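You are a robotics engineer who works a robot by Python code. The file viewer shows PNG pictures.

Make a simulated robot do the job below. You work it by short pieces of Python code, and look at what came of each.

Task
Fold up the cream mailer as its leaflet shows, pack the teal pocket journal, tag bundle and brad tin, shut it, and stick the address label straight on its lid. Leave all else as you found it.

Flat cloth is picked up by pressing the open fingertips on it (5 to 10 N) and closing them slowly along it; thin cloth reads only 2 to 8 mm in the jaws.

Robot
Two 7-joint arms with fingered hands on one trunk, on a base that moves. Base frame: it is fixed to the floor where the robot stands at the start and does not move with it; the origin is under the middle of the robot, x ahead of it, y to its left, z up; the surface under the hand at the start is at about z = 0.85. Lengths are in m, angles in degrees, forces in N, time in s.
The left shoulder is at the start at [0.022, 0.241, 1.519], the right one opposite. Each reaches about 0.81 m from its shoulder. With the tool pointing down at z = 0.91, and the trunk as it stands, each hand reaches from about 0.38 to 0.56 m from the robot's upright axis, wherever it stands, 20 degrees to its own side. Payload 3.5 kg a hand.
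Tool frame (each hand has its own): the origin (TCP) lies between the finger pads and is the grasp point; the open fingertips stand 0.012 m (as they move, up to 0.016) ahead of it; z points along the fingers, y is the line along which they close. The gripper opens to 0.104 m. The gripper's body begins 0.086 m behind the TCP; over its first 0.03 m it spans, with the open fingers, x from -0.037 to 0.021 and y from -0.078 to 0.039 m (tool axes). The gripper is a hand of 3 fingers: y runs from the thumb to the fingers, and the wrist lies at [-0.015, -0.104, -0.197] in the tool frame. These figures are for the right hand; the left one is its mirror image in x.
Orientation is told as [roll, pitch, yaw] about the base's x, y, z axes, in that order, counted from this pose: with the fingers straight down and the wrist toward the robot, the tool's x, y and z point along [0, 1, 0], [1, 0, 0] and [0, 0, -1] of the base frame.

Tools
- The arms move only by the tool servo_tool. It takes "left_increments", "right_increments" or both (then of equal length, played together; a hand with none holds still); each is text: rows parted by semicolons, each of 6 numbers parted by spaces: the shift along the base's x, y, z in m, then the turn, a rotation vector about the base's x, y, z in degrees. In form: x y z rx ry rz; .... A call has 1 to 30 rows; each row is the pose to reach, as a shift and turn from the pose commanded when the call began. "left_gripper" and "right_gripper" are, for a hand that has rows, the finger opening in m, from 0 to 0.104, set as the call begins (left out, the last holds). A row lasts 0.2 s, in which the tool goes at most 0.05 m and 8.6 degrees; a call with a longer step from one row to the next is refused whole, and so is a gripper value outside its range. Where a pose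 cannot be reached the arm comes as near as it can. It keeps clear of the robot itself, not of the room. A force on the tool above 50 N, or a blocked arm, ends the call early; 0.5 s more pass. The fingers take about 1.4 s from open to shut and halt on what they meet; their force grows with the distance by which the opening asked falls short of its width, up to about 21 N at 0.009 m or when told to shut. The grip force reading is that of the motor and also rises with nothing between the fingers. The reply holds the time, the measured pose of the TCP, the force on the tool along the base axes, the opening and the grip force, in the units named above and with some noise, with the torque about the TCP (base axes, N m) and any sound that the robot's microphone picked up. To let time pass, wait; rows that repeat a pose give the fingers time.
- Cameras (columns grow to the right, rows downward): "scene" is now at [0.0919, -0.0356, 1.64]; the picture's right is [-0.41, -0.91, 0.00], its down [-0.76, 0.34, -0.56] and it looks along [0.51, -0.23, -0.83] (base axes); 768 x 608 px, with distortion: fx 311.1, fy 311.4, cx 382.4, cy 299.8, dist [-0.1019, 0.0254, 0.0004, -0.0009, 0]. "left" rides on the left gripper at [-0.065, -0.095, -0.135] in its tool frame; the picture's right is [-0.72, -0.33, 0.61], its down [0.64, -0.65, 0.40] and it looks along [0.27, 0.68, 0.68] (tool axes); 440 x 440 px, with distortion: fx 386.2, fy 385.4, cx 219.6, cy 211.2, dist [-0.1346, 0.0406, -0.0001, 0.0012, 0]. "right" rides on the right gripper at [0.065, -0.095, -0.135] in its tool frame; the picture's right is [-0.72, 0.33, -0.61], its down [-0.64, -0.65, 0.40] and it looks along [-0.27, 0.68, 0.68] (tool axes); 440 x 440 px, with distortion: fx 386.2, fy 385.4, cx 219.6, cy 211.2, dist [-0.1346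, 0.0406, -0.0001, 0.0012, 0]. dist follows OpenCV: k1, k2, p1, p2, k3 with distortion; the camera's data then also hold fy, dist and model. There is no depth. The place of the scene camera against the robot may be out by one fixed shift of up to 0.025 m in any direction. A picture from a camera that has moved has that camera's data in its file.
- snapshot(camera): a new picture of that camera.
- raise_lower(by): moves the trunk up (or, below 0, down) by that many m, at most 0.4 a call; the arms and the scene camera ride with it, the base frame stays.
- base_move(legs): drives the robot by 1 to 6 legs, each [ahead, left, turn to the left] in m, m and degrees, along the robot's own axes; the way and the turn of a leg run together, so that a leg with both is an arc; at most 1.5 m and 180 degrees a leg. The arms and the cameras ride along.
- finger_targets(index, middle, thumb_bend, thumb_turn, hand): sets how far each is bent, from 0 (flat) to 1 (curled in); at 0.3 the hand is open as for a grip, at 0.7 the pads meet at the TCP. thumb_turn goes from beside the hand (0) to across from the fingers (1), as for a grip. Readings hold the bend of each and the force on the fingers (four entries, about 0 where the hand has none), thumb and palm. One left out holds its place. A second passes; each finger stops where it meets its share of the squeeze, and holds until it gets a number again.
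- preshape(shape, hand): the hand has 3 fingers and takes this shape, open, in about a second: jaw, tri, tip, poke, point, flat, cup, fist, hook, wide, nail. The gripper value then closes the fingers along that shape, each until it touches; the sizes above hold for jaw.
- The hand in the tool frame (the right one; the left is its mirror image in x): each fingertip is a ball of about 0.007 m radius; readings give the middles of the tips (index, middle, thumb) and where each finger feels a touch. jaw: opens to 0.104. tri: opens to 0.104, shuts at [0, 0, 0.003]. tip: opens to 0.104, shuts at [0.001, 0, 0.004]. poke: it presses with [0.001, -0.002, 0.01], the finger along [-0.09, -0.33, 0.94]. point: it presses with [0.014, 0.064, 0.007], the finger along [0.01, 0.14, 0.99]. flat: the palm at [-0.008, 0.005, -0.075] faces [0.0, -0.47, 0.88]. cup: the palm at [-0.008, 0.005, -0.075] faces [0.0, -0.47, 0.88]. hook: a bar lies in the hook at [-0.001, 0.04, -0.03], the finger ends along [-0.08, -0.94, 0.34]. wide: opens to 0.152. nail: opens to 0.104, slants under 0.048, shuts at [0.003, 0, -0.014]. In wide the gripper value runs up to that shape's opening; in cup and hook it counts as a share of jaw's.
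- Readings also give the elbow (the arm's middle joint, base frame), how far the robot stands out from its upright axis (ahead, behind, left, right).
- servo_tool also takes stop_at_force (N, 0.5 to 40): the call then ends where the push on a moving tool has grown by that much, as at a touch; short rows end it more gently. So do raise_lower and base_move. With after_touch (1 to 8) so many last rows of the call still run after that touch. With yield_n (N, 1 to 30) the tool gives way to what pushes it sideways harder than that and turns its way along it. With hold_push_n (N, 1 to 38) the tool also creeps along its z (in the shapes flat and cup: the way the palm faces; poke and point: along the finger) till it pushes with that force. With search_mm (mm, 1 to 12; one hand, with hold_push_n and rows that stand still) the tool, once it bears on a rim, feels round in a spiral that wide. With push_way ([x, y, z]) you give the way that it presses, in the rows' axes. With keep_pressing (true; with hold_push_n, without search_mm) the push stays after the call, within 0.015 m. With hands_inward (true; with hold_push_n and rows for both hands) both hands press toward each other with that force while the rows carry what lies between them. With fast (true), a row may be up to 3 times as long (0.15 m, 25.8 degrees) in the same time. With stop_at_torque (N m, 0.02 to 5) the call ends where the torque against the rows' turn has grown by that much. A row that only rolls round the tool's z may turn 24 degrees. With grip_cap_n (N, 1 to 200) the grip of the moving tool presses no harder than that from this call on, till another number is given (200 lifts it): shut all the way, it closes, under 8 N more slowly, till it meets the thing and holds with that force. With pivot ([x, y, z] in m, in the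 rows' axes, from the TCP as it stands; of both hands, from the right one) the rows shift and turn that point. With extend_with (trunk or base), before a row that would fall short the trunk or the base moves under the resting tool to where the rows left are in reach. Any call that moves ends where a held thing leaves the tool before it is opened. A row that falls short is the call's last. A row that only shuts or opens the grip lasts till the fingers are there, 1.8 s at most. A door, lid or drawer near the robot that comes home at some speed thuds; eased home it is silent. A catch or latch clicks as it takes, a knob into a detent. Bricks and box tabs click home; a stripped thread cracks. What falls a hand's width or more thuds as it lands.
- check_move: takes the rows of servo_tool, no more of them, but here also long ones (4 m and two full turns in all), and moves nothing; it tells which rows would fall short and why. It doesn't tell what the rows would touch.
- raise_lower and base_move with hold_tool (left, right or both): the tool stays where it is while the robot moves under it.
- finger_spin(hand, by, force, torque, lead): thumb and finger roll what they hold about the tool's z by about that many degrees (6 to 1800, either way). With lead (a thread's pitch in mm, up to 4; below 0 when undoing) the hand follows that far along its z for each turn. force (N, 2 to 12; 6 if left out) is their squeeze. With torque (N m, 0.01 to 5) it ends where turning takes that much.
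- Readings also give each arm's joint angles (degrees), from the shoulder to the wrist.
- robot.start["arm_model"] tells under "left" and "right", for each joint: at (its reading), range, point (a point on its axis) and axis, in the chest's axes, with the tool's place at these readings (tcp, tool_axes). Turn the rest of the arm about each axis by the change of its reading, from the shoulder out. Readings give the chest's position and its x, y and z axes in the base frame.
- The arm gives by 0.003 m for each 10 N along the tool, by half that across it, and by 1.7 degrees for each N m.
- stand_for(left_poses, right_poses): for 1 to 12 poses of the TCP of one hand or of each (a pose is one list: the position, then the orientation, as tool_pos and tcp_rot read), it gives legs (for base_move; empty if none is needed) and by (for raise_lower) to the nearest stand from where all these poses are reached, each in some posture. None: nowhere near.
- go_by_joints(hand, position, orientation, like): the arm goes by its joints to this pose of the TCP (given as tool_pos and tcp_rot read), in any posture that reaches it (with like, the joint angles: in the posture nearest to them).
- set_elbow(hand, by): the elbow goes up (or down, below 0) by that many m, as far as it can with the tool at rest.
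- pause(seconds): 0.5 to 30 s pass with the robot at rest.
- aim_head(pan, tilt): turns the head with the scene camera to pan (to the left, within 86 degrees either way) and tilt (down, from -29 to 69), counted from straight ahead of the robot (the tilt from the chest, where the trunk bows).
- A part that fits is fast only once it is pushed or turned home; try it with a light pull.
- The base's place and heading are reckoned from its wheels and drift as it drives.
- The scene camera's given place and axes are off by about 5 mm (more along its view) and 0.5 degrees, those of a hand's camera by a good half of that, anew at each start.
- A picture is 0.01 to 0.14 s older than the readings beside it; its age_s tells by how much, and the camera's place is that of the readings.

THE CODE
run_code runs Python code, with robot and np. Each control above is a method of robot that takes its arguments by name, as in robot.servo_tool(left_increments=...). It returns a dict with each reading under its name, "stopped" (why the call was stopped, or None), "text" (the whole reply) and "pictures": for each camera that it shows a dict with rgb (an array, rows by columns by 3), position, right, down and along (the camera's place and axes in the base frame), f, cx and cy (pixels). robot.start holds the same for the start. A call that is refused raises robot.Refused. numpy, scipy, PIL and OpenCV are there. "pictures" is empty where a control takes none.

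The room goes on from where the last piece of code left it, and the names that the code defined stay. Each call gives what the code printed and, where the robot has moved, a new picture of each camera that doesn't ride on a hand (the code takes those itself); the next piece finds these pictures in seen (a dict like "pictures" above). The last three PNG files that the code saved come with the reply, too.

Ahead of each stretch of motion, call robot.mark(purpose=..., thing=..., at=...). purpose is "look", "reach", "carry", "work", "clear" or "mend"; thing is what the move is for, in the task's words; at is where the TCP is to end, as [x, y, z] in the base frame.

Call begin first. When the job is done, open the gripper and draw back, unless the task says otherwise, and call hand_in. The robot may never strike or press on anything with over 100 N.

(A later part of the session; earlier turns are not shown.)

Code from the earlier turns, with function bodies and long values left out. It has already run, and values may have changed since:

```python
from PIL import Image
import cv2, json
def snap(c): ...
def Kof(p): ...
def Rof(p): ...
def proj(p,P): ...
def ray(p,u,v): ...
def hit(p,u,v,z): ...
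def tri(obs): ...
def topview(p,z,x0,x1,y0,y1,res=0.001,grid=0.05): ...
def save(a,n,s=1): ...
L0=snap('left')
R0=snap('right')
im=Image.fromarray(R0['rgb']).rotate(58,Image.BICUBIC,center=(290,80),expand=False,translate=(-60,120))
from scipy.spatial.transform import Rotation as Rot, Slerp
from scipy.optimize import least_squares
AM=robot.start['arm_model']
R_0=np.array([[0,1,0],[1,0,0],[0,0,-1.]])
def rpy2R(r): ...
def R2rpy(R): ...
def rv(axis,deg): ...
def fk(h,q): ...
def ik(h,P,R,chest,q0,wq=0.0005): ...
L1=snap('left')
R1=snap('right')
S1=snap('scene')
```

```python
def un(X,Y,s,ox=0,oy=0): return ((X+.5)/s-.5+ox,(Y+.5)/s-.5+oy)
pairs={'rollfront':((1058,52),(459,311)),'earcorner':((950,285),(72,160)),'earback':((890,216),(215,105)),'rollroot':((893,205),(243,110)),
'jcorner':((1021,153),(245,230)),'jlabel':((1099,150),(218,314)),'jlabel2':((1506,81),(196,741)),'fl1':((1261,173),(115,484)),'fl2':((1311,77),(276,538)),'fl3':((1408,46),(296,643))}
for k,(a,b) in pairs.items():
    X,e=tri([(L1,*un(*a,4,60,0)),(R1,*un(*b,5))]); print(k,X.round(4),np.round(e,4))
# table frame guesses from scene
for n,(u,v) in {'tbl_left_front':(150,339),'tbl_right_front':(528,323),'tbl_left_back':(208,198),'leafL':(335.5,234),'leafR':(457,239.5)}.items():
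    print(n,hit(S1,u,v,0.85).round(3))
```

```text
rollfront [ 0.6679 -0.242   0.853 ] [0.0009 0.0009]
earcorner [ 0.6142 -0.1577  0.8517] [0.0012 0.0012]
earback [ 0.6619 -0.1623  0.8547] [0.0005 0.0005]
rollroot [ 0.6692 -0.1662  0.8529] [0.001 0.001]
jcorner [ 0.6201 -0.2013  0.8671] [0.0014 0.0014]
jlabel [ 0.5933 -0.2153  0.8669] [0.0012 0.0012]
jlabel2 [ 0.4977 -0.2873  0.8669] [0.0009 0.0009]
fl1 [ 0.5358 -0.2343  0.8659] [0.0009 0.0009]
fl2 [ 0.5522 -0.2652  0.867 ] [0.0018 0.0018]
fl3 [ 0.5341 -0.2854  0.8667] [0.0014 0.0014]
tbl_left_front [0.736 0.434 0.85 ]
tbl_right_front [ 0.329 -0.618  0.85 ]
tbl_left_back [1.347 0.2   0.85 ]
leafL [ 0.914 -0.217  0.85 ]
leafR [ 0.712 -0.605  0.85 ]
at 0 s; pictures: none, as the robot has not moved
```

```python
def chestat(x,y,z,hd): return (np.array([x,y,z]),rv([0,0,1],hd))
def wallgap(p): return 0.672-(p[0]*0.362+p[1]*0.932)
B0=np.array([0.762,0.020,0.85]); BY=-4.7
def bf(X,Y,Z,B=None,yaw=None):
    B=B0 if B is None else B; yaw=BY if yaw is None else yaw
    return B+rv([0,0,1],yaw)@np.array([X,Y,Z])
def bR(*rots,yaw=None):
    R=R_0.copy()
    for ax,d in rots: R=rv({'x':[1,0,0],'y':[0,1,0],'z':[0,0,1]}[ax],d)@R
    return rv([0,0,1],BY if yaw is None else yaw)@R
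qL=np.array([30,20,-20,80,0,-40,0.]);qR=np.array([30,20,20,80,0,-40,0.])
B1=B0+np.array([-0.08,0.06,0])
for ch in [chestat(0.22,0.08,1.27,-5),chestat(0.22,0.08,1.32,-5)]:
  print(ch[0])
  for n,h,P,R in [('Lhold0','left',bf(0,0.03,0.012),bR(('z',-90),('y',-20))),
                ('Lhold1','left',bf(0,0.03,0.012,B1),bR(('z',-90),('y',-20))),
                ('Lhold1v','left',bf(0,0.03,0.012,B1),bR(('z',-90))),
                ('Rfront','right',bf(-0.14,-0.04,0.0,B1),bR(('y',-70))),
                ('Rdust','right',bf(0.2,-0.16,0.01,B1),bR(('z',-90),('x',45),('z',-30))),
                ('Rdust2','right',bf(0.2,-0.16,0.01,B1),bR(('y',-45),('z',45))),
                ]:
    best=None
    for q0 in ([qL,np.array(AM['left']['at'])] if h=='left' else [qR,np.array(AM['right']['at']),np.array([30,20,20,80,90,-40,90.]),np.array([30,20,20,80,-90,-40,-90.])]):
        q,e,er,pts=ik(h,P,R,ch,q0)
        print(n,q.round(0),round(e,4),round(er,1),'elbow',pts[3].round(2),'wall',round(wallgap(pts[3]),2),'wrist',pts[5].round(2))
```

```text
[0.22 0.08 1.27]
Lhold0 [ 40.   1. -31.  59.  49. -64. -77.] 0.0 0.0 elbow [0.47 0.29 1.06] wall 0.23 wrist [0.72 0.16 1.05]
Lhold0 [ 41.   3. -33.  59.  51. -63. -75.] 0.0 0.0 elbow [0.48 0.3  1.06] wall 0.22 wrist [0.72 0.16 1.05]
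Lhold1 [ 29.  22. -41.  91.  54. -63. -61.] 0.0 0.0 elbow [0.43 0.4  1.03] wall 0.15 wrist [0.64 0.22 1.05]
Lhold1 [ 30.  22. -42.  91.  55. -62. -61.] 0.0 0.0 elbow [0.43 0.4  1.03] wall 0.14 wrist [0.64 0.22 1.05]
Lhold1v [ 35.   9. -27.  71.  56. -84. -66.] 0.0 0.0 elbow [0.46 0.33 1.04] wall 0.2 wrist [0.71 0.21 1.06]
Lhold1v [ 35.   9. -29.  71.  57. -83. -65.] 0.0 0.0 elbow [0.46 0.34 1.04] wall 0.19 wrist [0.71 0.21 1.06]
Rfront [-26. -22. -14.  69.  -5.  60. -23.] 0.0 0.0 elbow [ 0.13 -0.03  1.01] wall 0.66 wrist [0.32 0.05 0.82]
Rfront [-24. -15. -24.  69.  10.  60. -32.] 0.0 0.0 elbow [ 0.14 -0.06  1.  ] wall 0.68 wrist [0.32 0.05 0.82]
Rfront [-24. -16. -23.  69.   8.  60. -31.] 0.0 0.0 elbow [ 0.13 -0.06  1.  ] wall 0.68 wrist [0.32 0.05 0.82]
Rfront [  10.  -18.  -25.    3. -163. -103. -171.] 0.0468 30.6 elbow [ 0.3  -0.07  0.99] wall 0.62 wrist [0.34 0.01 0.73]
Rdust [ 65.  -5. -20.  11.  23. -65. 128.] 0.027 6.7 elbow [ 0.5  -0.15  1.17] wall 0.63 wrist [ 0.77 -0.14  1.08]
Rdust [ 65.  -8.  14.  11. -10. -65. 124.] 0.027 6.7 elbow [ 0.5  -0.15  1.17] wall 0.63 wrist [ 0.77 -0.14  1.08]
Rdust [ 66.  -4. -36.  11.  38. -64. 129.] 0.027 6.7 elbow [ 0.5  -0.15  1.17] wall 0.63 wrist [ 0.77 -0.14  1.08]
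Rdust [  68.   -2.  -59.   11. -120.   62.  -49.] 0.027 6.7 elbow [ 0.5  -0.15  1.17] wall 0.63 wrist [ 0.77 -0.14  1.08]
Rdust2 [  50.    4.  -10.   11.  117.  -45. -122.] 0.0162 3.7 elbow [ 0.47 -0.2   1.1 ] wall 0.69 wrist [ 0.7  -0.23  0.94]
Rdust2 [  51.    5.  -19.   11.  126.  -45. -122.] 0.0162 3.7 elbow [ 0.47 -0.2   1.1 ] wall 0.69 wrist [ 0.7  -0.23  0.94]
Rdust2 [  50.    4.  -14.   11.  121.  -45. -122.] 0.0162 3.7 elbow [ 0.47 -0.2   1.1 ] wall 0.69 wrist [ 0.7  -0.23  0.94]
Rdust2 [  55.    8.  -84.   11. -163.  -43. -131.] 0.0162 3.7 elbow [ 0.47 -0.2   1.1 ] wall 0.69 wrist [ 0.7  -0.23  0.94]
[0.22 0.08 1.32]
Lhold0 [ 40.  -3. -26.  47.  48. -57. -87.] 0.0 0.0 elbow [0.47 0.27 1.11] wall 0.25 wrist [0.72 0.16 1.05]
Lhold0 [ 41.  -1. -32.  47.  52. -55. -85.] 0.0 0.0 elbow [0.47 0.28 1.11] wall 0.24 wrist [0.72 0.16 1.05]
Lhold1 [ 26.  19. -40.  82.  54. -57. -69.] 0.0 0.0 elbow [0.42 0.38 1.07] wall 0.16 wrist [0.64 0.22 1.05]
Lhold1 [ 29.  22. -46.  82.  57. -54. -66.] 0.0 0.0 elbow [0.42 0.4  1.08] wall 0.15 wrist [0.64 0.22 1.05]
Lhold1v [ 34.   5. -25.  61.  53. -79. -74.] 0.0 0.0 elbow [0.45 0.32 1.08] wall 0.21 wrist [0.71 0.21 1.06]
Lhold1v [ 35.   8. -30.  61.  58. -77. -72.] 0.0 0.0 elbow [0.45 0.33 1.09] wall 0.2 wrist [0.71 0.21 1.06]
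Rfront [-16. -22.  -9.  47.  -4.  73. -22.] 0.0 0.0 elbow [ 0.18 -0.04  1.04] wall 0.64 wrist [0.32 0.05 0.82]
Rfront [-14. -17. -22.  47.  10.  73. -28.] 0.0 0.0 elbow [ 0.18 -0.06  1.04] wall 0.66 wrist [0.32 0.05 0.82]
Rfront [-14. -16. -24.  47.  13.  73. -29.] 0.0 0.0 elbow [ 0.18 -0.06  1.04] wall 0.66 wrist [0.32 0.05 0.82]
Rfront [   9.  -16.  -26.    3. -163.  -98. -171.] 0.0336 27.8 elbow [ 0.3  -0.07  1.04] wall 0.63 wrist [ 0.33 -0.01  0.77]
Rdust [ 60.  -5. -21.  11.  22. -58. 128.] 0.0396 8.8 elbow [ 0.49 -0.15  1.2 ] wall 0.63 wrist [ 0.75 -0.14  1.08]
Rdust [ 60.  -8.   9.  11.  -6. -58. 124.] 0.0396 8.8 elbow [ 0.49 -0.15  1.2 ] wall 0.63 wrist [ 0.75 -0.14  1.08]
Rdust [ 61.  -3. -39.  11.  39. -57. 130.] 0.0396 8.8 elbow [ 0.49 -0.15  1.2 ] wall 0.63 wrist [ 0.75 -0.14  1.08]
Rdust [  64.   -2.  -69.   11. -112.   54.  -48.] 0.0396 8.8 elbow [ 0.49 -0.15  1.2 ] wall 0.63 wrist [ 0.75 -0.14  1.08]
Rdust2 [  47.    4.  -20.   11.  131.  -41. -128.] 0.0352 7.6 elbow [ 0.46 -0.19  1.13] wall 0.69 wrist [ 0.68 -0.22  0.96]
Rdust2 [  47.    2.   -7.   11.  116.  -42. -127.] 0.0352 7.6 elbow [ 0.46 -0.19  1.13] wall 0.69 wrist [ 0.68 -0.22  0.96]
Rdust2 [  47.    3.  -16.   11.  127.  -41. -128.] 0.0352 7.6 elbow [ 0.46 -0.19  1.13] wall 0.69 wrist [ 0.68 -0.22  0.96]
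Rdust2 [  51.    7.  -82.   11. -161.  -39. -137.] 0.0352 7.6 elbow [ 0.46 -0.19  1.13] wall 0.69 wrist [ 0.68 -0.22  0.96]
at 0 s; pictures: none, as the robot has not moved
```

```python
save(S1['rgb'][310:460,220:540],'a.png',4)
def uv_(p): return np.round([p[0]*0.932-p[1]*0.362,p[0]*0.362+p[1]*0.932],3)
for n,(u,v,z) in {'shelfR':(463,406,0),'stoolleg':(277,389,0),'corner':(254,411,0),'tblL':(150,339,.85),'tblR':(528,323,.85),'tblM':(340,333,.85),'leafL':(335.5,234,.85)}.items():
    P=hit(S1,u,v,z);print(n,P.round(3),uv_(P))
for n,(u,v,z) in {'stoolleg':(292,299,0),'stoolleg2':(380,274,0)}.items():
    P=hit(L1,u,v,z);print(n,P.round(3),uv_(P))
```

```text
shelfR [ 0.322 -0.603  0.   ] [ 0.519 -0.445]
stoolleg [0.81  0.269 0.   ] [0.658 0.544]
corner [0.741 0.412 0.   ] [0.542 0.653]
tblL [0.736 0.434 0.85 ] [0.529 0.67 ]
tblR [ 0.329 -0.618  0.85 ] [ 0.53  -0.457]
tblM [ 0.527 -0.097  0.85 ] [0.526 0.101]
leafL [ 0.914 -0.217  0.85 ] [0.931 0.129]
stoolleg [0.81  0.271 0.   ] [0.657 0.545]
stoolleg2 [ 0.694 -0.019  0.   ] [0.654 0.233]
at 0 s; pictures: a.png
```

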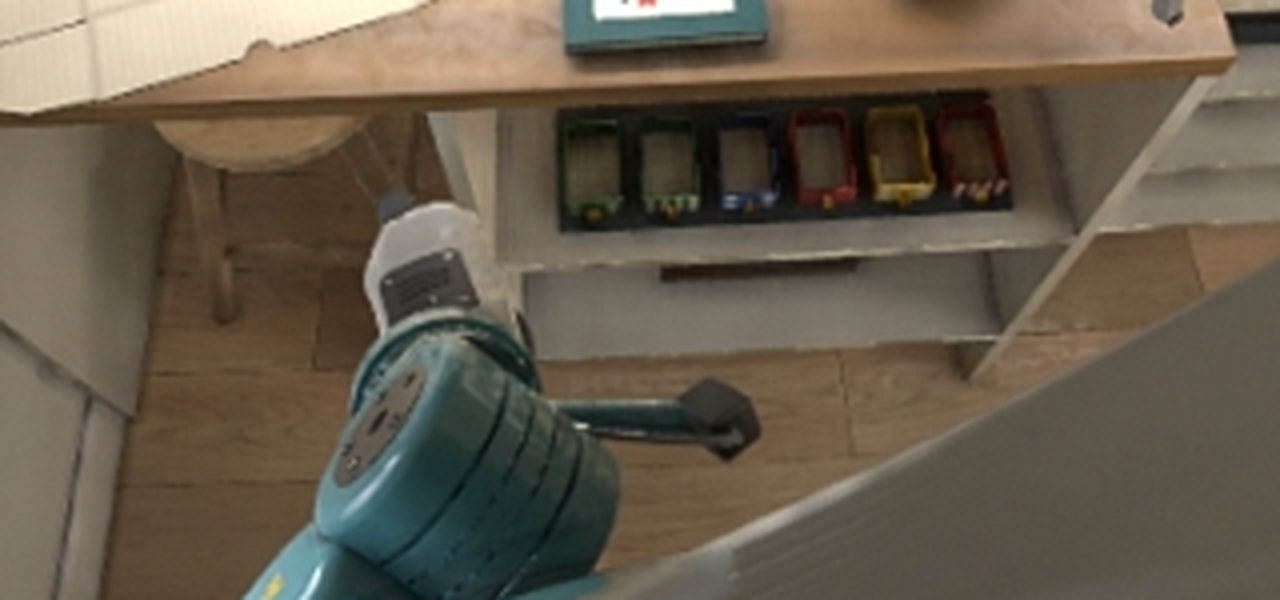

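```python
for x,y in [(0.93,0),(0.96,0),(0.98,0),(0.96,0.08),(0.99,0.08),(1.02,0.08),(0.96,-0.1),(0.93,-0.2)]:
    r=robot.stand_for(left_poses=[[x,y+0.1,0.86,0,0,0]],right_poses=[[x,y-0.1,0.86,0,0,0]]); print(x,y,r['legs'],r['by'], uv_(r['legs'][0]) if r['legs'] else None)
```

```text
0.93 0 [[0.225, 0.0, 0.0]] -0.6 [0.21  0.081]
0.96 0 [[0.3, 0.075, 0.0]] -0.5 [0.252 0.178]
0.98 0 [[0.3, 0.075, 0.0]] -0.5 [0.252 0.178]
0.96 0.08 [[0.3, 0.075, 0.0]] -0.5 [0.252 0.178]
0.99 0.08 [[0.375, 0.15, 0.0]] -0.4 [0.295 0.276]
1.02 0.08 [[0.45, 0.225, 0.0]] -0.4 [0.338 0.373]
0.96 -0.1 [[0.375, 0.15, 0.0], [0.0, 0.0, -15.0]] -0.4 [0.295 0.276]
0.93 -0.2 [[0.3, 0.075, 0.0], [0.0, 0.0, -15.0]] -0.5 [0.252 0.178]
at 0 s; pictures: scene
```

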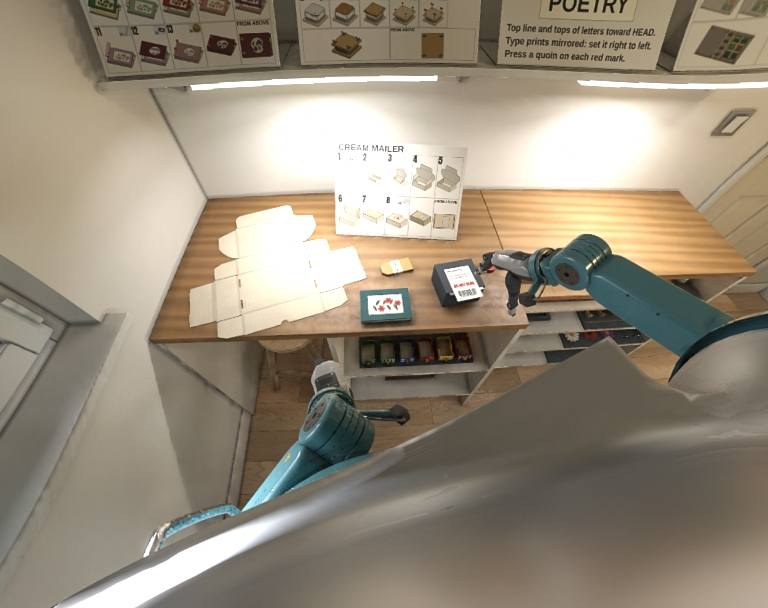

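```python
ST={}; CMD={}
def upd(r):
    for k,v in r.items():
        if k not in('pictures',): ST[k]=v
    return r
upd(robot.start)
def pose(h): return np.array(ST[h+'_tool_pos'],float), rpy2R(ST[h+'_tcp_rot'])
def sync(h=None):
    for k in ([h] if h else ['left','right']): CMD[k]=pose(k)
sync()
def chest(): return np.array(ST['chest position'],float), np.array(ST['chest axes'],float).T
def tips(h):
    P,R=pose(h); return P+np.array(ST[h+'_fingertips'])@R.T
def rep(r,hs=('left','right')):
    if r.get('stopped'): print('STOPPED:',r['stopped'])
    for k in r:
        if ('sound' in k or 'short' in k or 'heard' in k or 'touch' in k or 'mean' in k): print('  ',k,r[k])
    for h in hs:
        if h+'_tool_pos' in r:
            print('t',r.get('t'),h,r[h+'_tool_pos'],r[h+'_tcp_rot'],'F',r[h+'_wrist_force'],'T',r[h+'_ft_torque'],'w',r[h+'_width'],'ff',r[h+'_finger forces'])
            print('     q',r[h+'_joint angles'],'elb',r[h+'_elbow'],'wall %.2f'%wallgap(r[h+'_elbow']) if h=='left' else '')
def densify(start,wps,dp,dr,n=None,ease=True):
    pts=[start]+list(wps); cost=[0.]
    for (p0,r0),(p1,r1) in zip(pts[:-1],pts[1:]):
        cost.append(cost[-1]+max(np.linalg.norm(np.array(p1)-p0)/dp,np.degrees(Rot.from_matrix(r1@r0.T).magnitude())/dr,1e-6))
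    need=max(1,int(np.ceil(cost[-1]*(1.25 if ease and cost[-1]>3 else 1)-1e-6)))
    if n is None: n=need
    t=np.arange(1,n+1)/n
    if ease and need>3:
        a=0.2; v=1/(1-a)
        t=np.where(t<a,v*t*t/(2*a),np.where(t>1-a,1-v*(1-t)**2/(2*a),v*(t-a/2)))
    s=np.clip(t*cost[-1],0,cost[-1])
    sl=Slerp(cost,Rot.from_matrix([q[1] for q in pts]))
    Ps=np.array([q[0] for q in pts],float)
    return [(np.array([np.interp(x,cost,Ps[:,i]) for i in range(3)]),sl(x).as_matrix()) for x in s],need
def rows_txt(start,poses):
    return '; '.join(' '.join('%.5f'%v for v in np.concatenate([p-start[0],np.degrees(Rot.from_matrix(r@start[1].T).as_rotvec())])) for p,r in poses)
def plan(left=None,right=None,dp=0.04,dr=8.0,hold=0,ease=True):
    W={h:w for h,w in (('left',left),('right',right)) if w is not None}
    n=max(densify(CMD[h],w,dp,dr,None,ease)[1] for h,w in W.items())
    D={h:densify(CMD[h],w,dp,dr,n,ease)[0] for h,w in W.items()}
    for h in D: D[h]=D[h]+[D[h][-1]]*hold
    return D
def chk(left=None,right=None,dp=0.04,dr=8.0):
    D=plan(left,right,dp,dr)
    n=len(next(iter(D.values()))); idx=np.unique(np.round(np.linspace(0,n-1,min(n,30))).astype(int))
    r=robot.check_move(**{h+'_increments':rows_txt(CMD[h],[D[h][i] for i in idx]) for h in D}); print(r['text']); return r
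def go(left=None,right=None,dp=0.04,dr=8.0,hold=0,lg=None,rg=None,quiet=False,ease=True,**kw):
    D=plan(left,right,dp,dr,hold,ease); n=len(next(iter(D.values())))
    nch=int(np.ceil(n/30)); edges=np.round(np.linspace(0,n,nch+1)).astype(int)
    for i0,i1 in zip(edges[:-1],edges[1:]):
        a={h+'_increments':rows_txt(CMD[h],D[h][i0:i1]) for h in D}
        if lg is not None and i0==0: a['left_gripper']=lg
        if rg is not None and i0==0: a['right_gripper']=rg
        r=upd(robot.servo_tool(**a,**kw))
        if r.get('stopped') or 'hold_push_n' in kw or 'yield_n' in kw:
            for h in D: sync(h)
            if r.get('stopped'): break
        else:
            for h in D:
                CMD[h]=D[h][i1-1]
                e=np.linalg.norm(pose(h)[0]-CMD[h][0])
                if e>0.006: print('!!',h,'off by',round(e,4))
    if not quiet: rep(r,tuple(D))
    return r
robot.mark(purpose='reach',thing='cream mailer',at=[0.53,0.0,1.04])
r=upd(robot.base_move(legs=[[0.25,0.075,-5]])); print(r['text']); sync()
```

```text
t: 2.5
left_tool_pos: [0.5277, 0.0043, 1.0431]
left_tcp_rot: [-0.1, 0.1, -5.3]
left_wrist_force: [-0.1, -0.4, 0.1]
left_ft_torque: [-0.03, -0.03, 0.01]
left_width: 0.1039
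left_grasp_force: 0.0
left_shape: jaw
left_bend: [0.3, 0.3, 0.3, 0.97]
left_finger forces: [0.1, 0.1, 0.0, 0.0, 0.0, 0.0]
left_fingertips: [[-0.0063, 0.0581, 0.0025], [0.0111, 0.0584, 0.0041], [-0.0002, -0.0595, 0.0019]]
left_joint angles: [1.2, 1.5, -60.6, 101.4, -30.5, -81.8, 60.3]
left_elbow: [0.3125, 0.2856, 1.2154]
right_tool_pos: [0.5574, -0.3906, 1.0803]
right_tcp_rot: [0.1, 0.0, -5.3]
right_wrist_force: [-0.1, -0.5, 0.7]
right_ft_torque: [-0.01, 0.0, -0.01]
right_width: 0.1038
right_grasp_force: 0.1
right_shape: jaw
right_bend: [0.3, 0.3, 0.3, 0.97]
right_finger forces: [0.0, 0.0, 0.0, 0.2, 0.1, 0.0]
right_fingertips: [[0.0057, 0.0577, 0.0026], [-0.0102, 0.0591, 0.0039], [0.0005, -0.0588, 0.0019]]
right_joint angles: [-23.7, 50.3, 5.1, 109.2, 38.4, -46.5, 15.9]
right_elbow: [0.1808, -0.405, 1.3326]
trunk travel left (down, up): [-0.613, 0.141]
robot x, y, heading: [0.2523, 0.0628, -5.0]
stands out: [0.423, 0.24, 0.305, 0.545]
chest position: [0.253, 0.0636, 1.5186]
chest axes: [[0.9958, -0.0919, -0.0038], [0.0919, 0.9958, 0.0001], [0.0038, -0.0005, 1.0]]
head pan, tilt: [-24.1, 55.8]
at 2 s; pictures: scene
```

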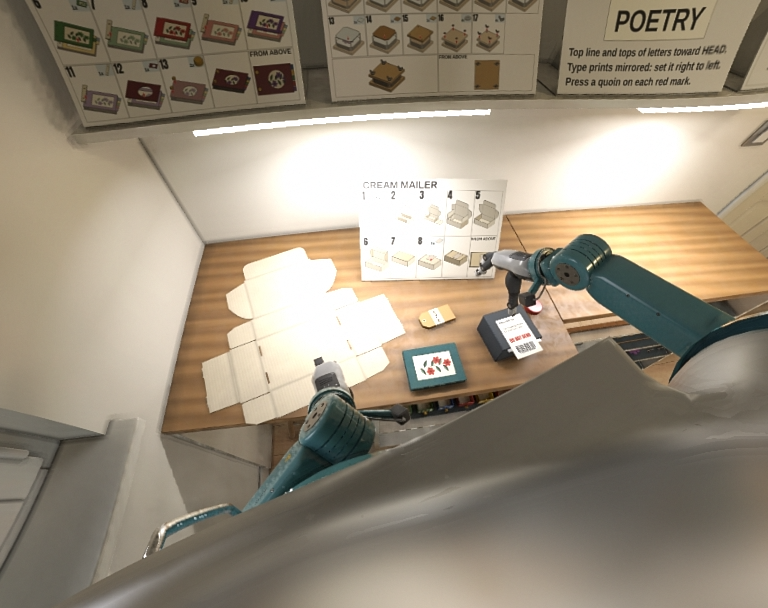

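```python
S2=seen['scene'];L2=snap('left');R2=snap('right')
save(np.hstack([L2['rgb'],R2['rgb']]),'a.png',2)
save(topview(L2,0.852,0.58,1.2,-0.28,0.35,0.0006),'b.png')
im=Image.fromarray(R2['rgb']).rotate(58,Image.BICUBIC,expand=True); im.resize((im.width*2,im.height*2),Image.LANCZOS).save('c.png')
```

```text
at 2 s; pictures: a.png, b.png, c.png
```

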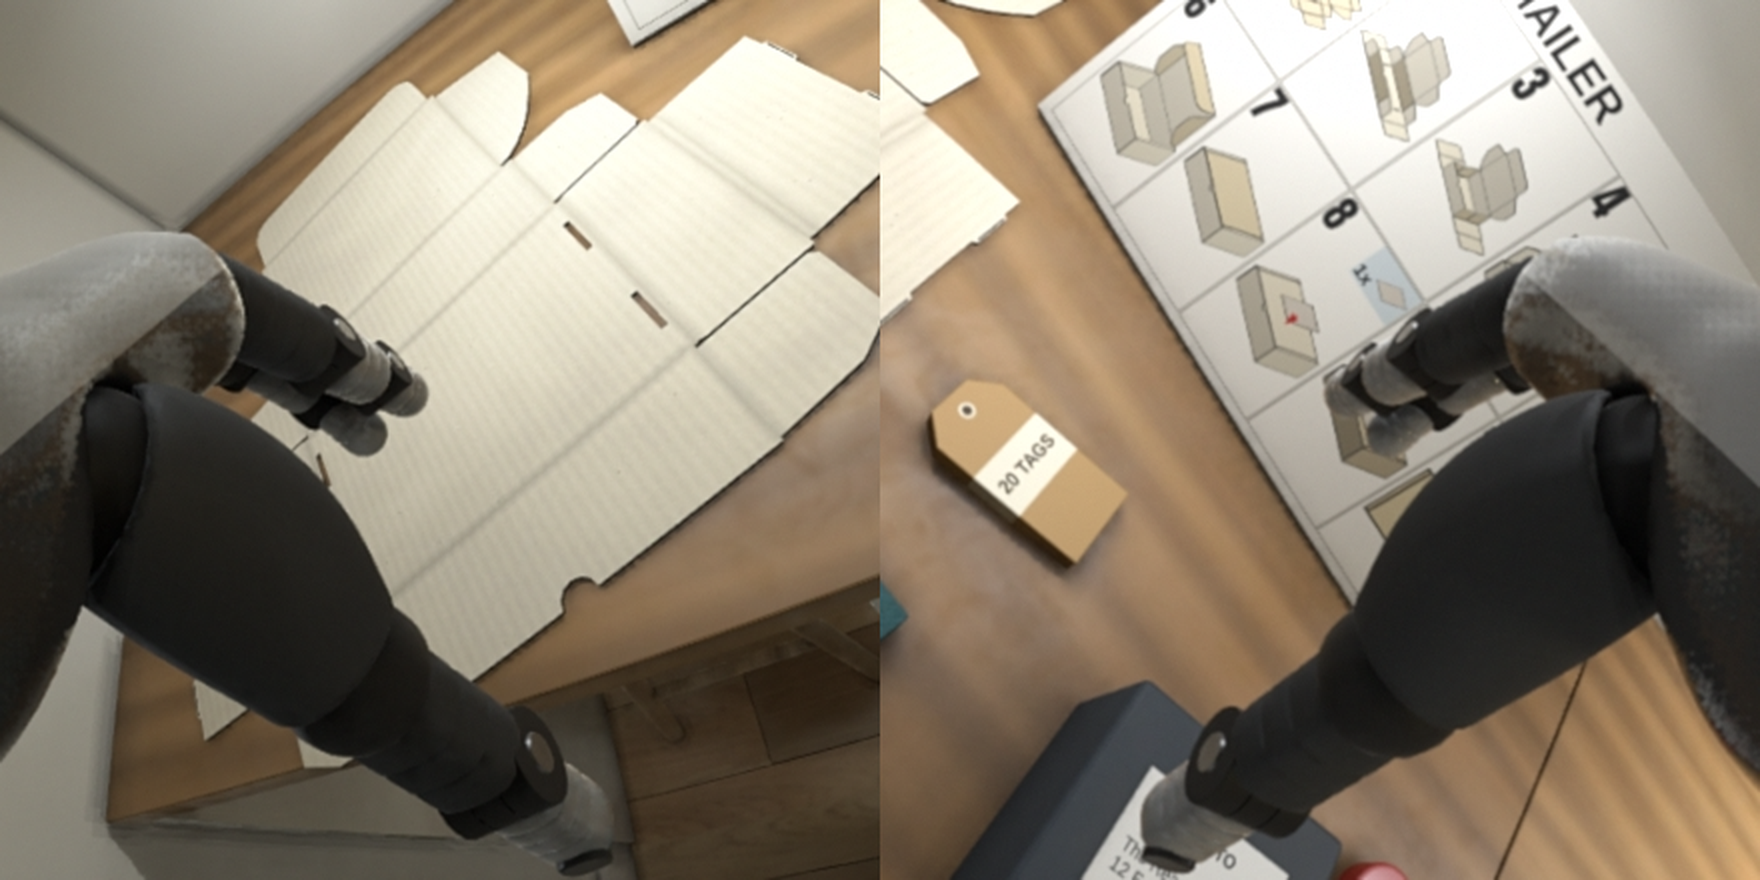

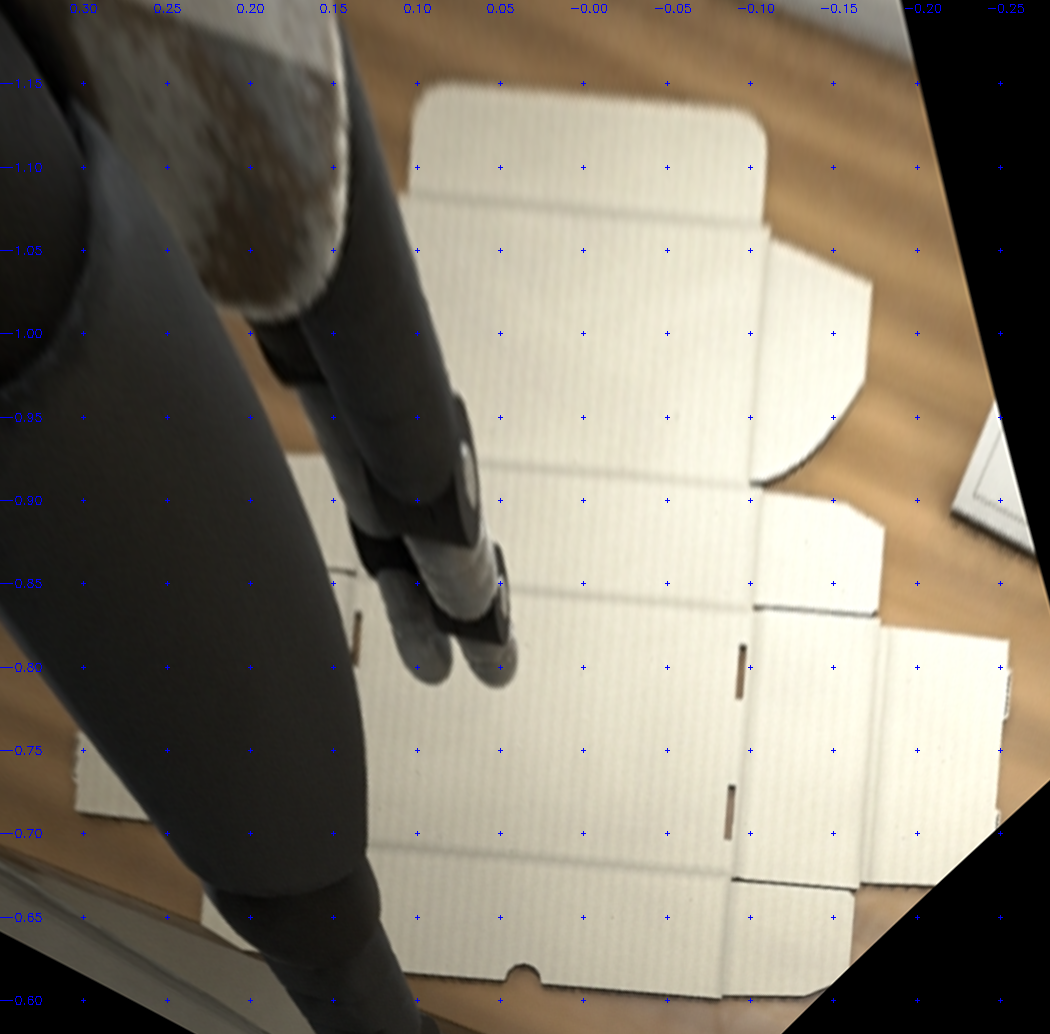

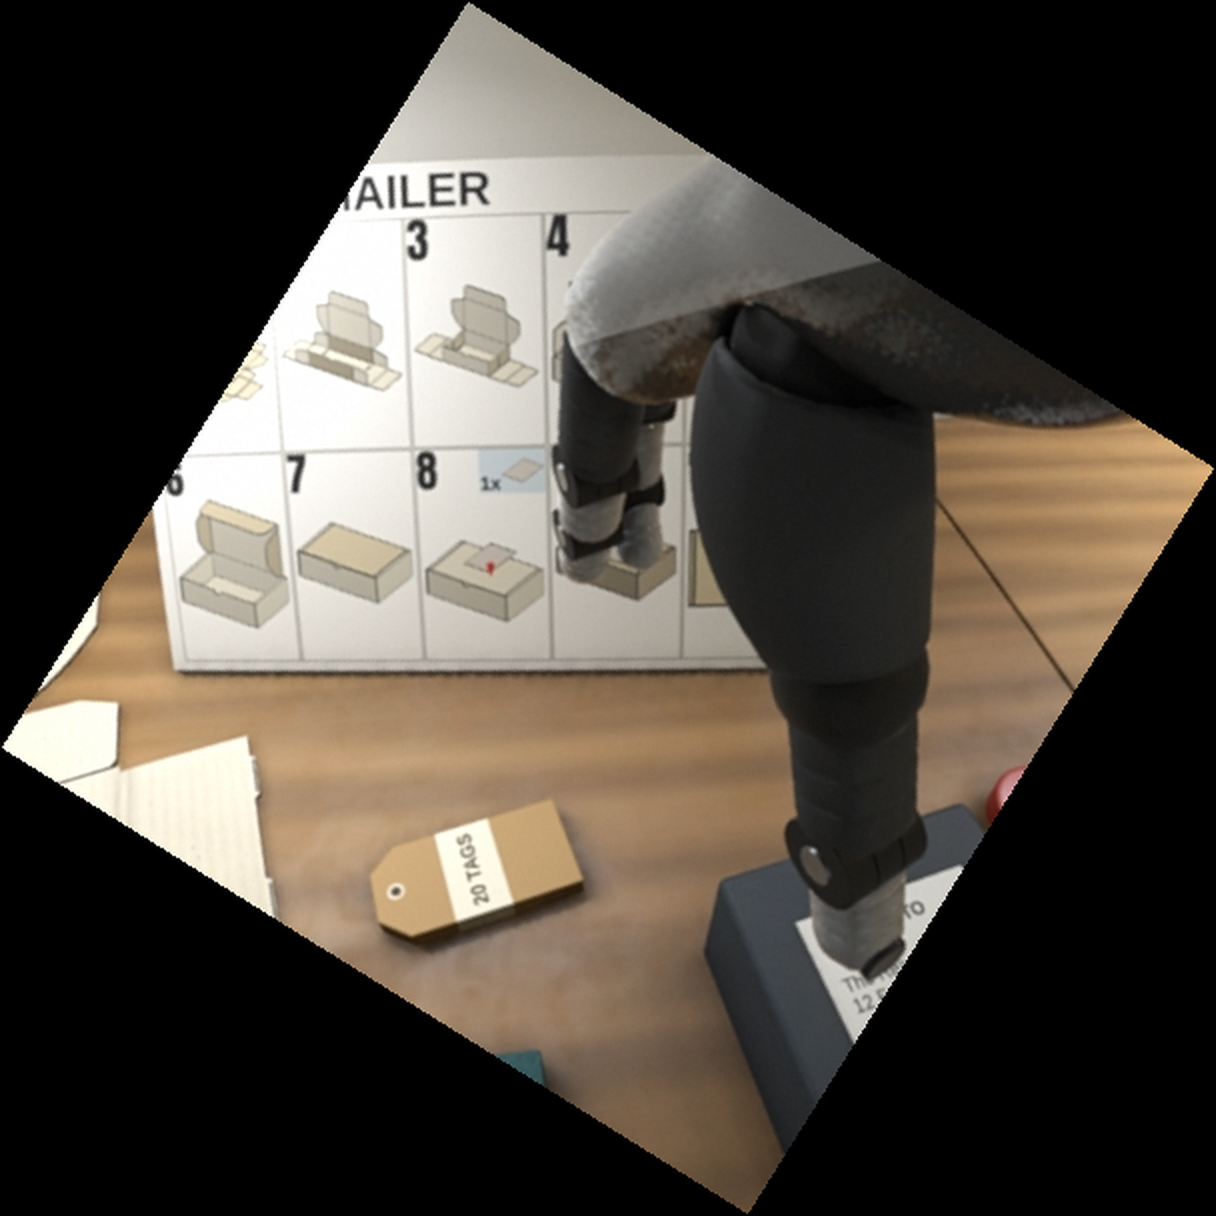

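```python
B0=np.array([0.7658,0.0234,0.85]); BY=-4.8
def toolhit(p,h,u,v,xp):
    P,R=pose(h); o=R.T@(p['position']-P); d=R.T@ray(p,u,v); return o+d*(xp-o[0])/d[0]
def sideview(p,h,xp,res=0.0002):
    P,R=pose(h)
    ys=np.arange(-0.11,0.11,res); zs=np.arange(-0.12,0.03,res)
    Z,Y=np.meshgrid(zs,ys,indexing='ij')
    W=P+np.stack([np.full(Y.size,xp),Y.ravel(),Z.ravel()],1)@R.T
    uv=proj(p,W).astype(np.float32)
    o=np.ascontiguousarray(cv2.remap((255*(p['rgb']/255.)**0.6).astype(np.uint8),uv[:,0].reshape(Y.shape),uv[:,1].reshape(Y.shape),cv2.INTER_CUBIC))
    for y in np.arange(-0.1,0.11,0.02):
        for z in np.arange(-0.1,0.03,0.02):
            cv2.drawMarker(o,(int((y+0.11)/res),int((z+0.12)/res)),(0,0,255),cv2.MARKER_CROSS,7,1)
        cv2.putText(o,'%.2f'%y,(int((y+0.11)/res)-15,12),0,0.4,(0,0,255),1)
    for z in np.arange(-0.1,0.03,0.02): cv2.putText(o,'%.2f'%z,(2,int((z+0.12)/res)),0,0.4,(0,0,255),1)
    for t in ST[h+'_fingertips']: cv2.circle(o,(int((t[1]+0.11)/res),int((t[2]+0.12)/res)),int(0.007/res),(0,255,0),1)
    return o
save(sideview(R2,'right',0.002),'a.png')
g=(255*(L2['rgb']/255.)**0.6).astype(np.uint8)
save(np.hstack([g[320:440,210:330],g[130:250,120:240]]),'b.png',6)
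save(L2['rgb'][0:330,240:440],'c.png',4)
```

```text
at 2 s; pictures: a.png, b.png, c.png
```

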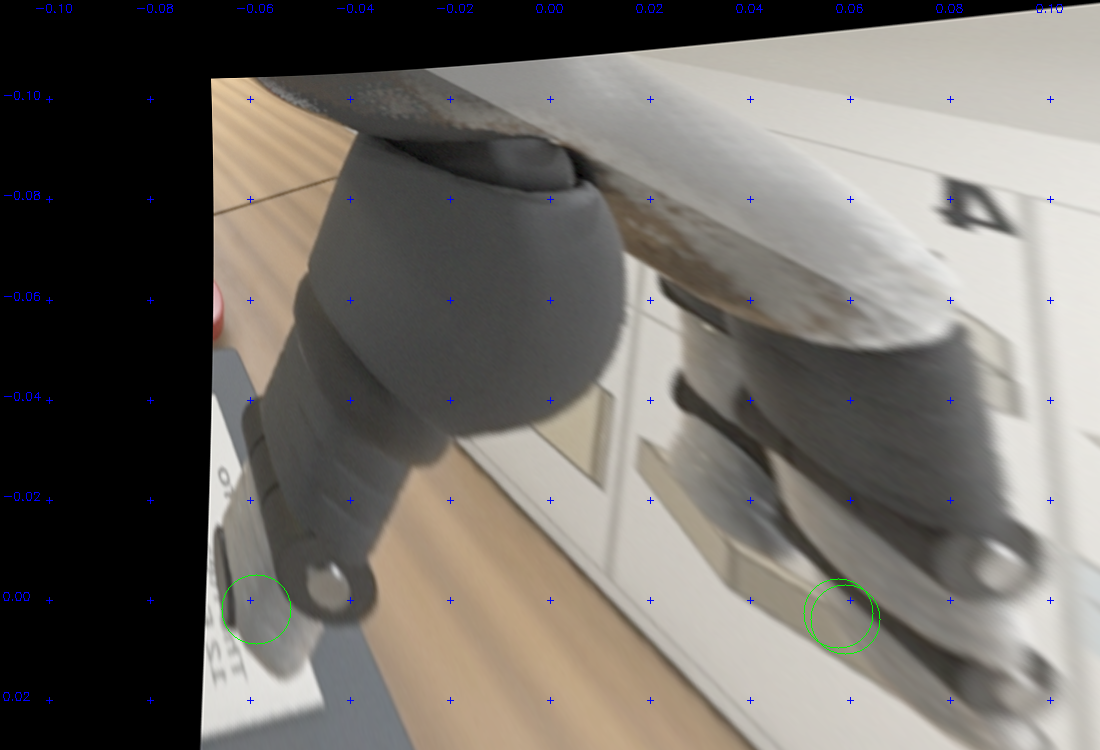

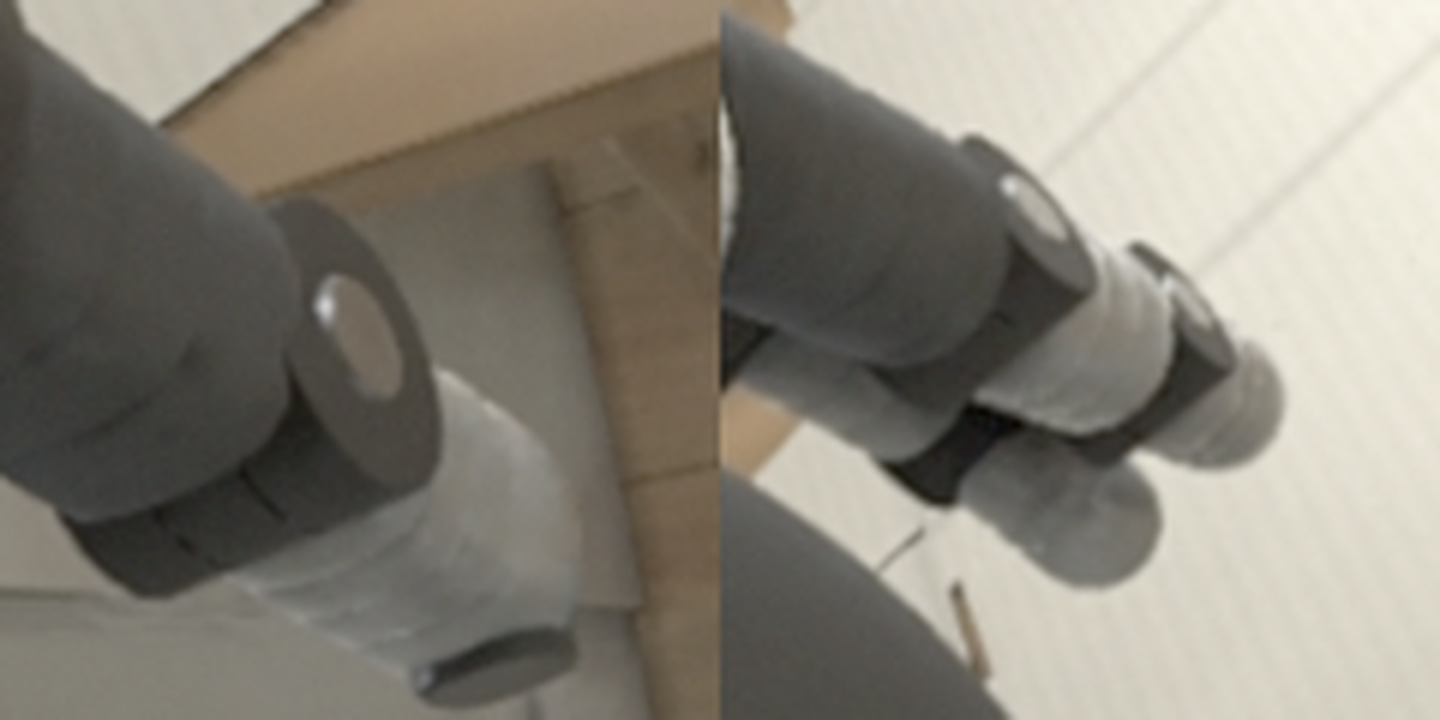

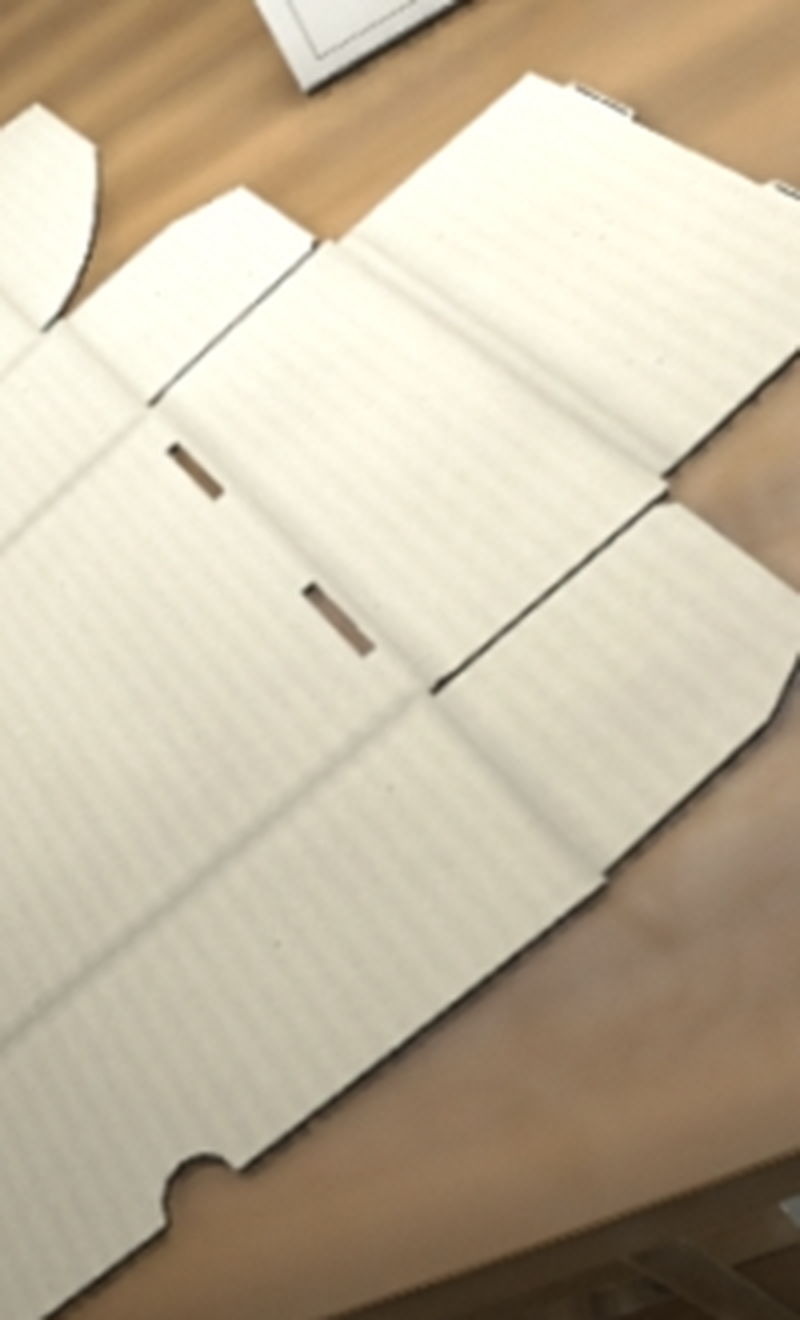

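```python
save(np.hstack([L2['rgb'][0:110,220:440]]),'a.png',7)
save(R2['rgb'][0:170,0:120],'b.png',7)
save(L1['rgb'][0:110,140:360],'c.png',7)
```

```text
at 2 s; pictures: a.png, b.png, c.png
```

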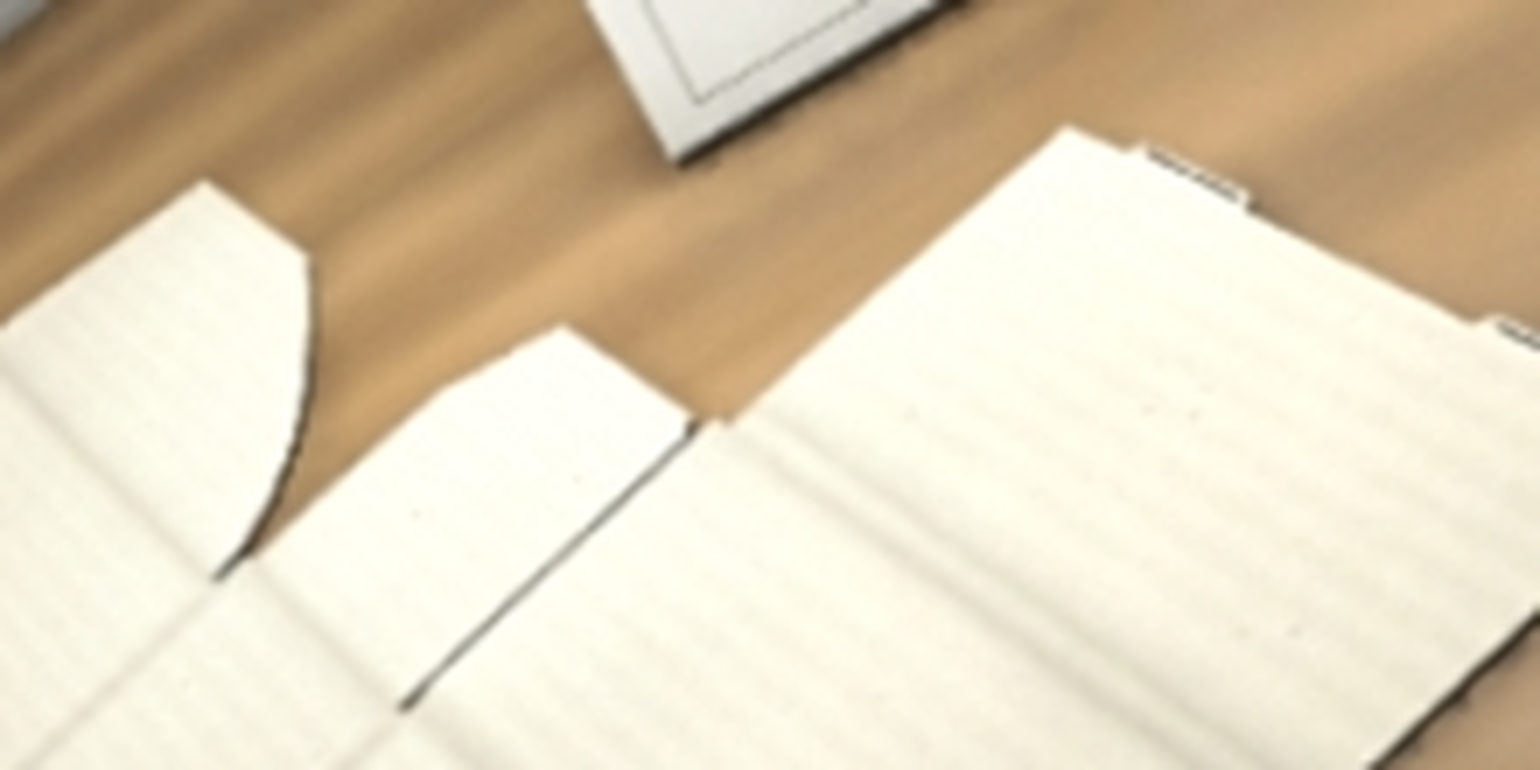

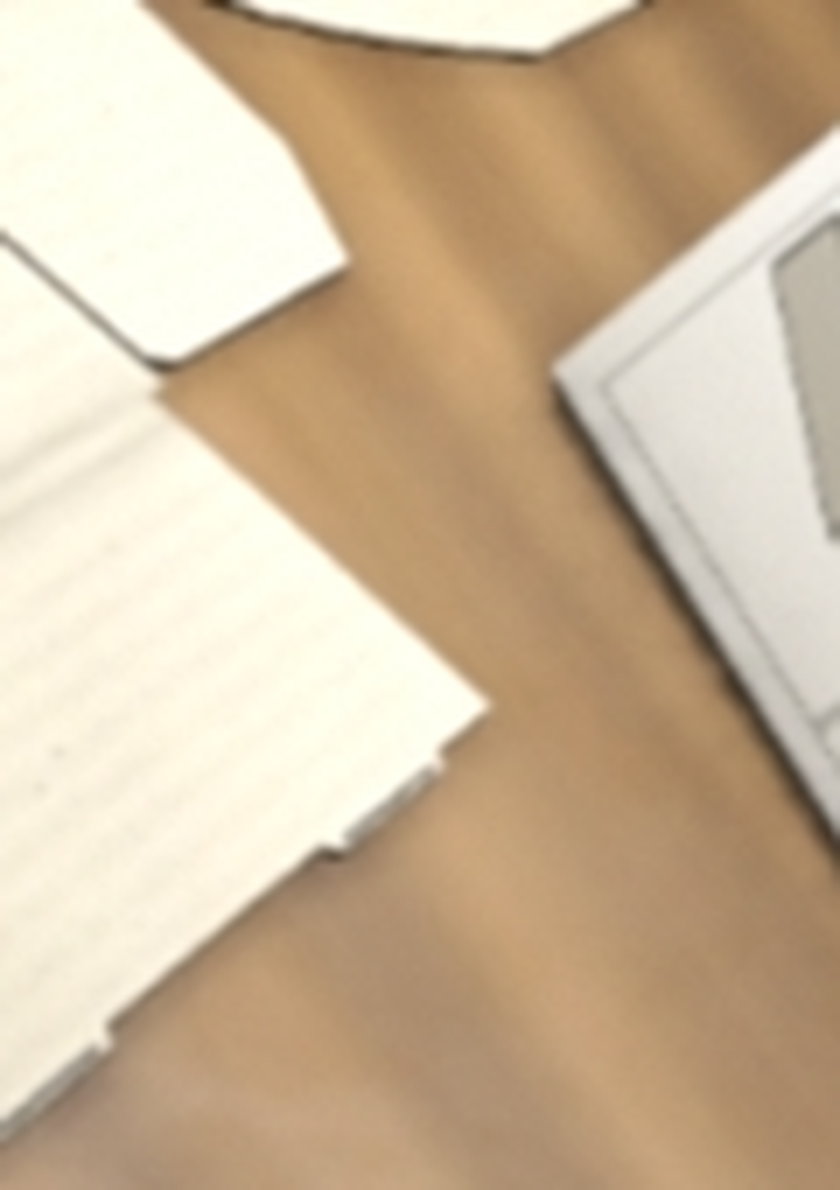

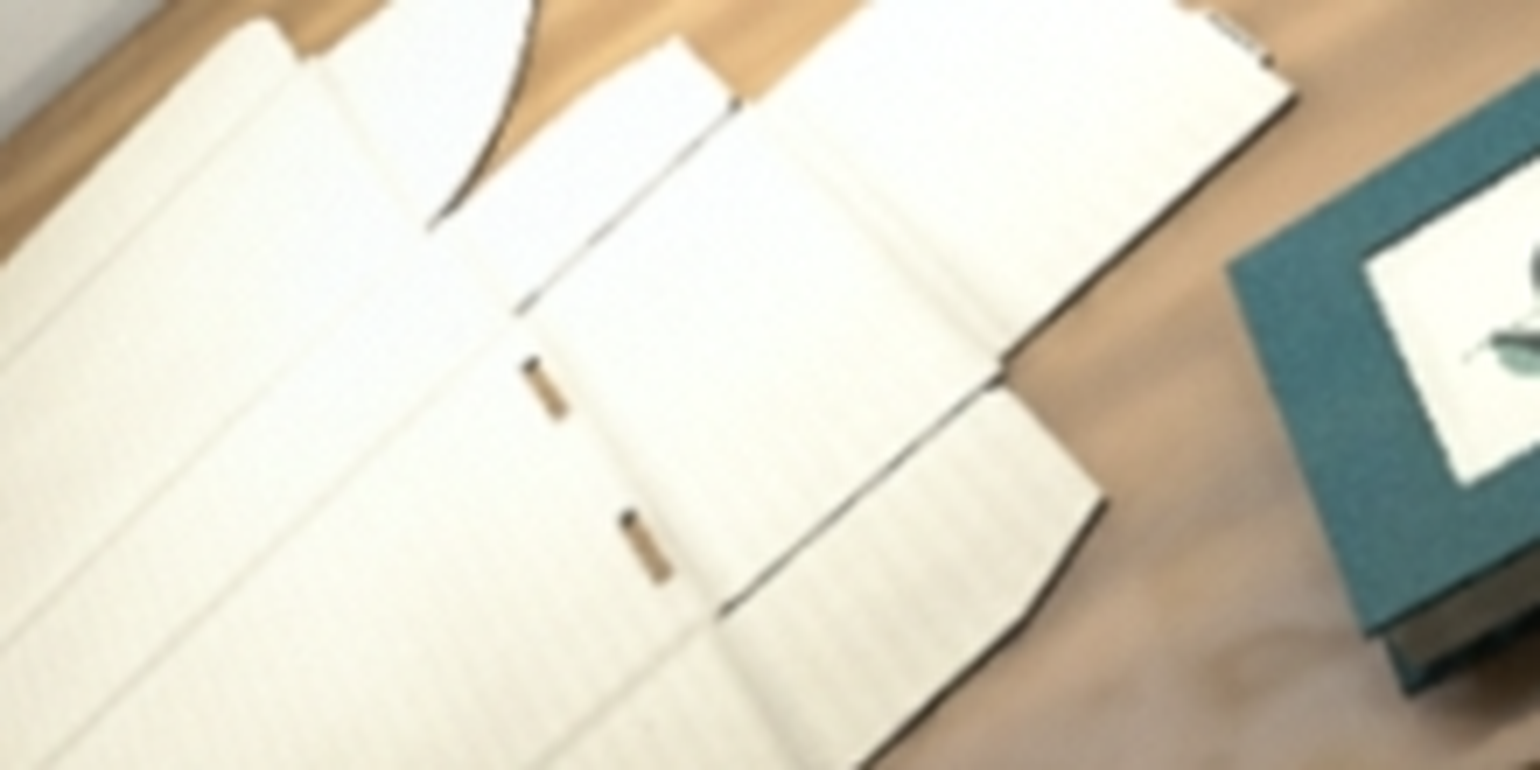

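```python
pairs={'rollfar':((1066,124),(492,706)),'earfar':((563,324),(349,261)),'earcham':((445,386),(289,145)),'earnear':((692,417),(175,360)),'dust':((307,255),(541,52)),'rollroot':((731,426),(156,397)),'leafcorner':((677,160),(553,372)),'tab':((1248,196),(340,850))}
for k,(a,b) in pairs.items():
    X,e=tri([(L2,*un(*a,7,220,0)),(R2,*un(*b,7))]); print(k,X.round(4),np.round(e,4))
pairs={'earfar':((563,324),(678,36)),'earnear':((692,417),(735,98)),'slit':((402,712),(517,313)),'notch':((215,580),(428,230))}
for k,(a,b) in pairs.items():
    X,e=tri([(L2,*un(*a,7,220,0)),(L1,*un(*b,7,140,0))]); print(k,X.round(4),np.round(e,4))
```

```text
rollfar [ 0.8136 -0.2541  0.8539] [0.0002 0.0002]
earfar [ 0.8796 -0.1797  0.8546] [0.0002 0.0002]
earcham [ 0.8921 -0.157   0.8563] [0. 0.]
earnear [ 0.8322 -0.1757  0.8536] [0.0001 0.0001]
dust [ 0.9672 -0.1677  0.8546] [0.0002 0.0002]
rollroot [ 0.8241 -0.1782  0.8521] [0. 0.]
leafcorner [ 0.889 -0.219  0.856] [0.0002 0.0002]
tab [ 0.768  -0.2531  0.8535] [0.0003 0.0003]
earfar [ 0.887  -0.1815  0.8494] [0.0003 0.0003]
earnear [ 0.8352 -0.1766  0.851 ] [0.0001 0.0001]
slit [ 0.8372 -0.1019  0.8505] [0.0003 0.0003]
notch [ 0.9167 -0.1002  0.8476] [0. 0.]
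at 2 s; pictures: none, as the robot has not moved
```

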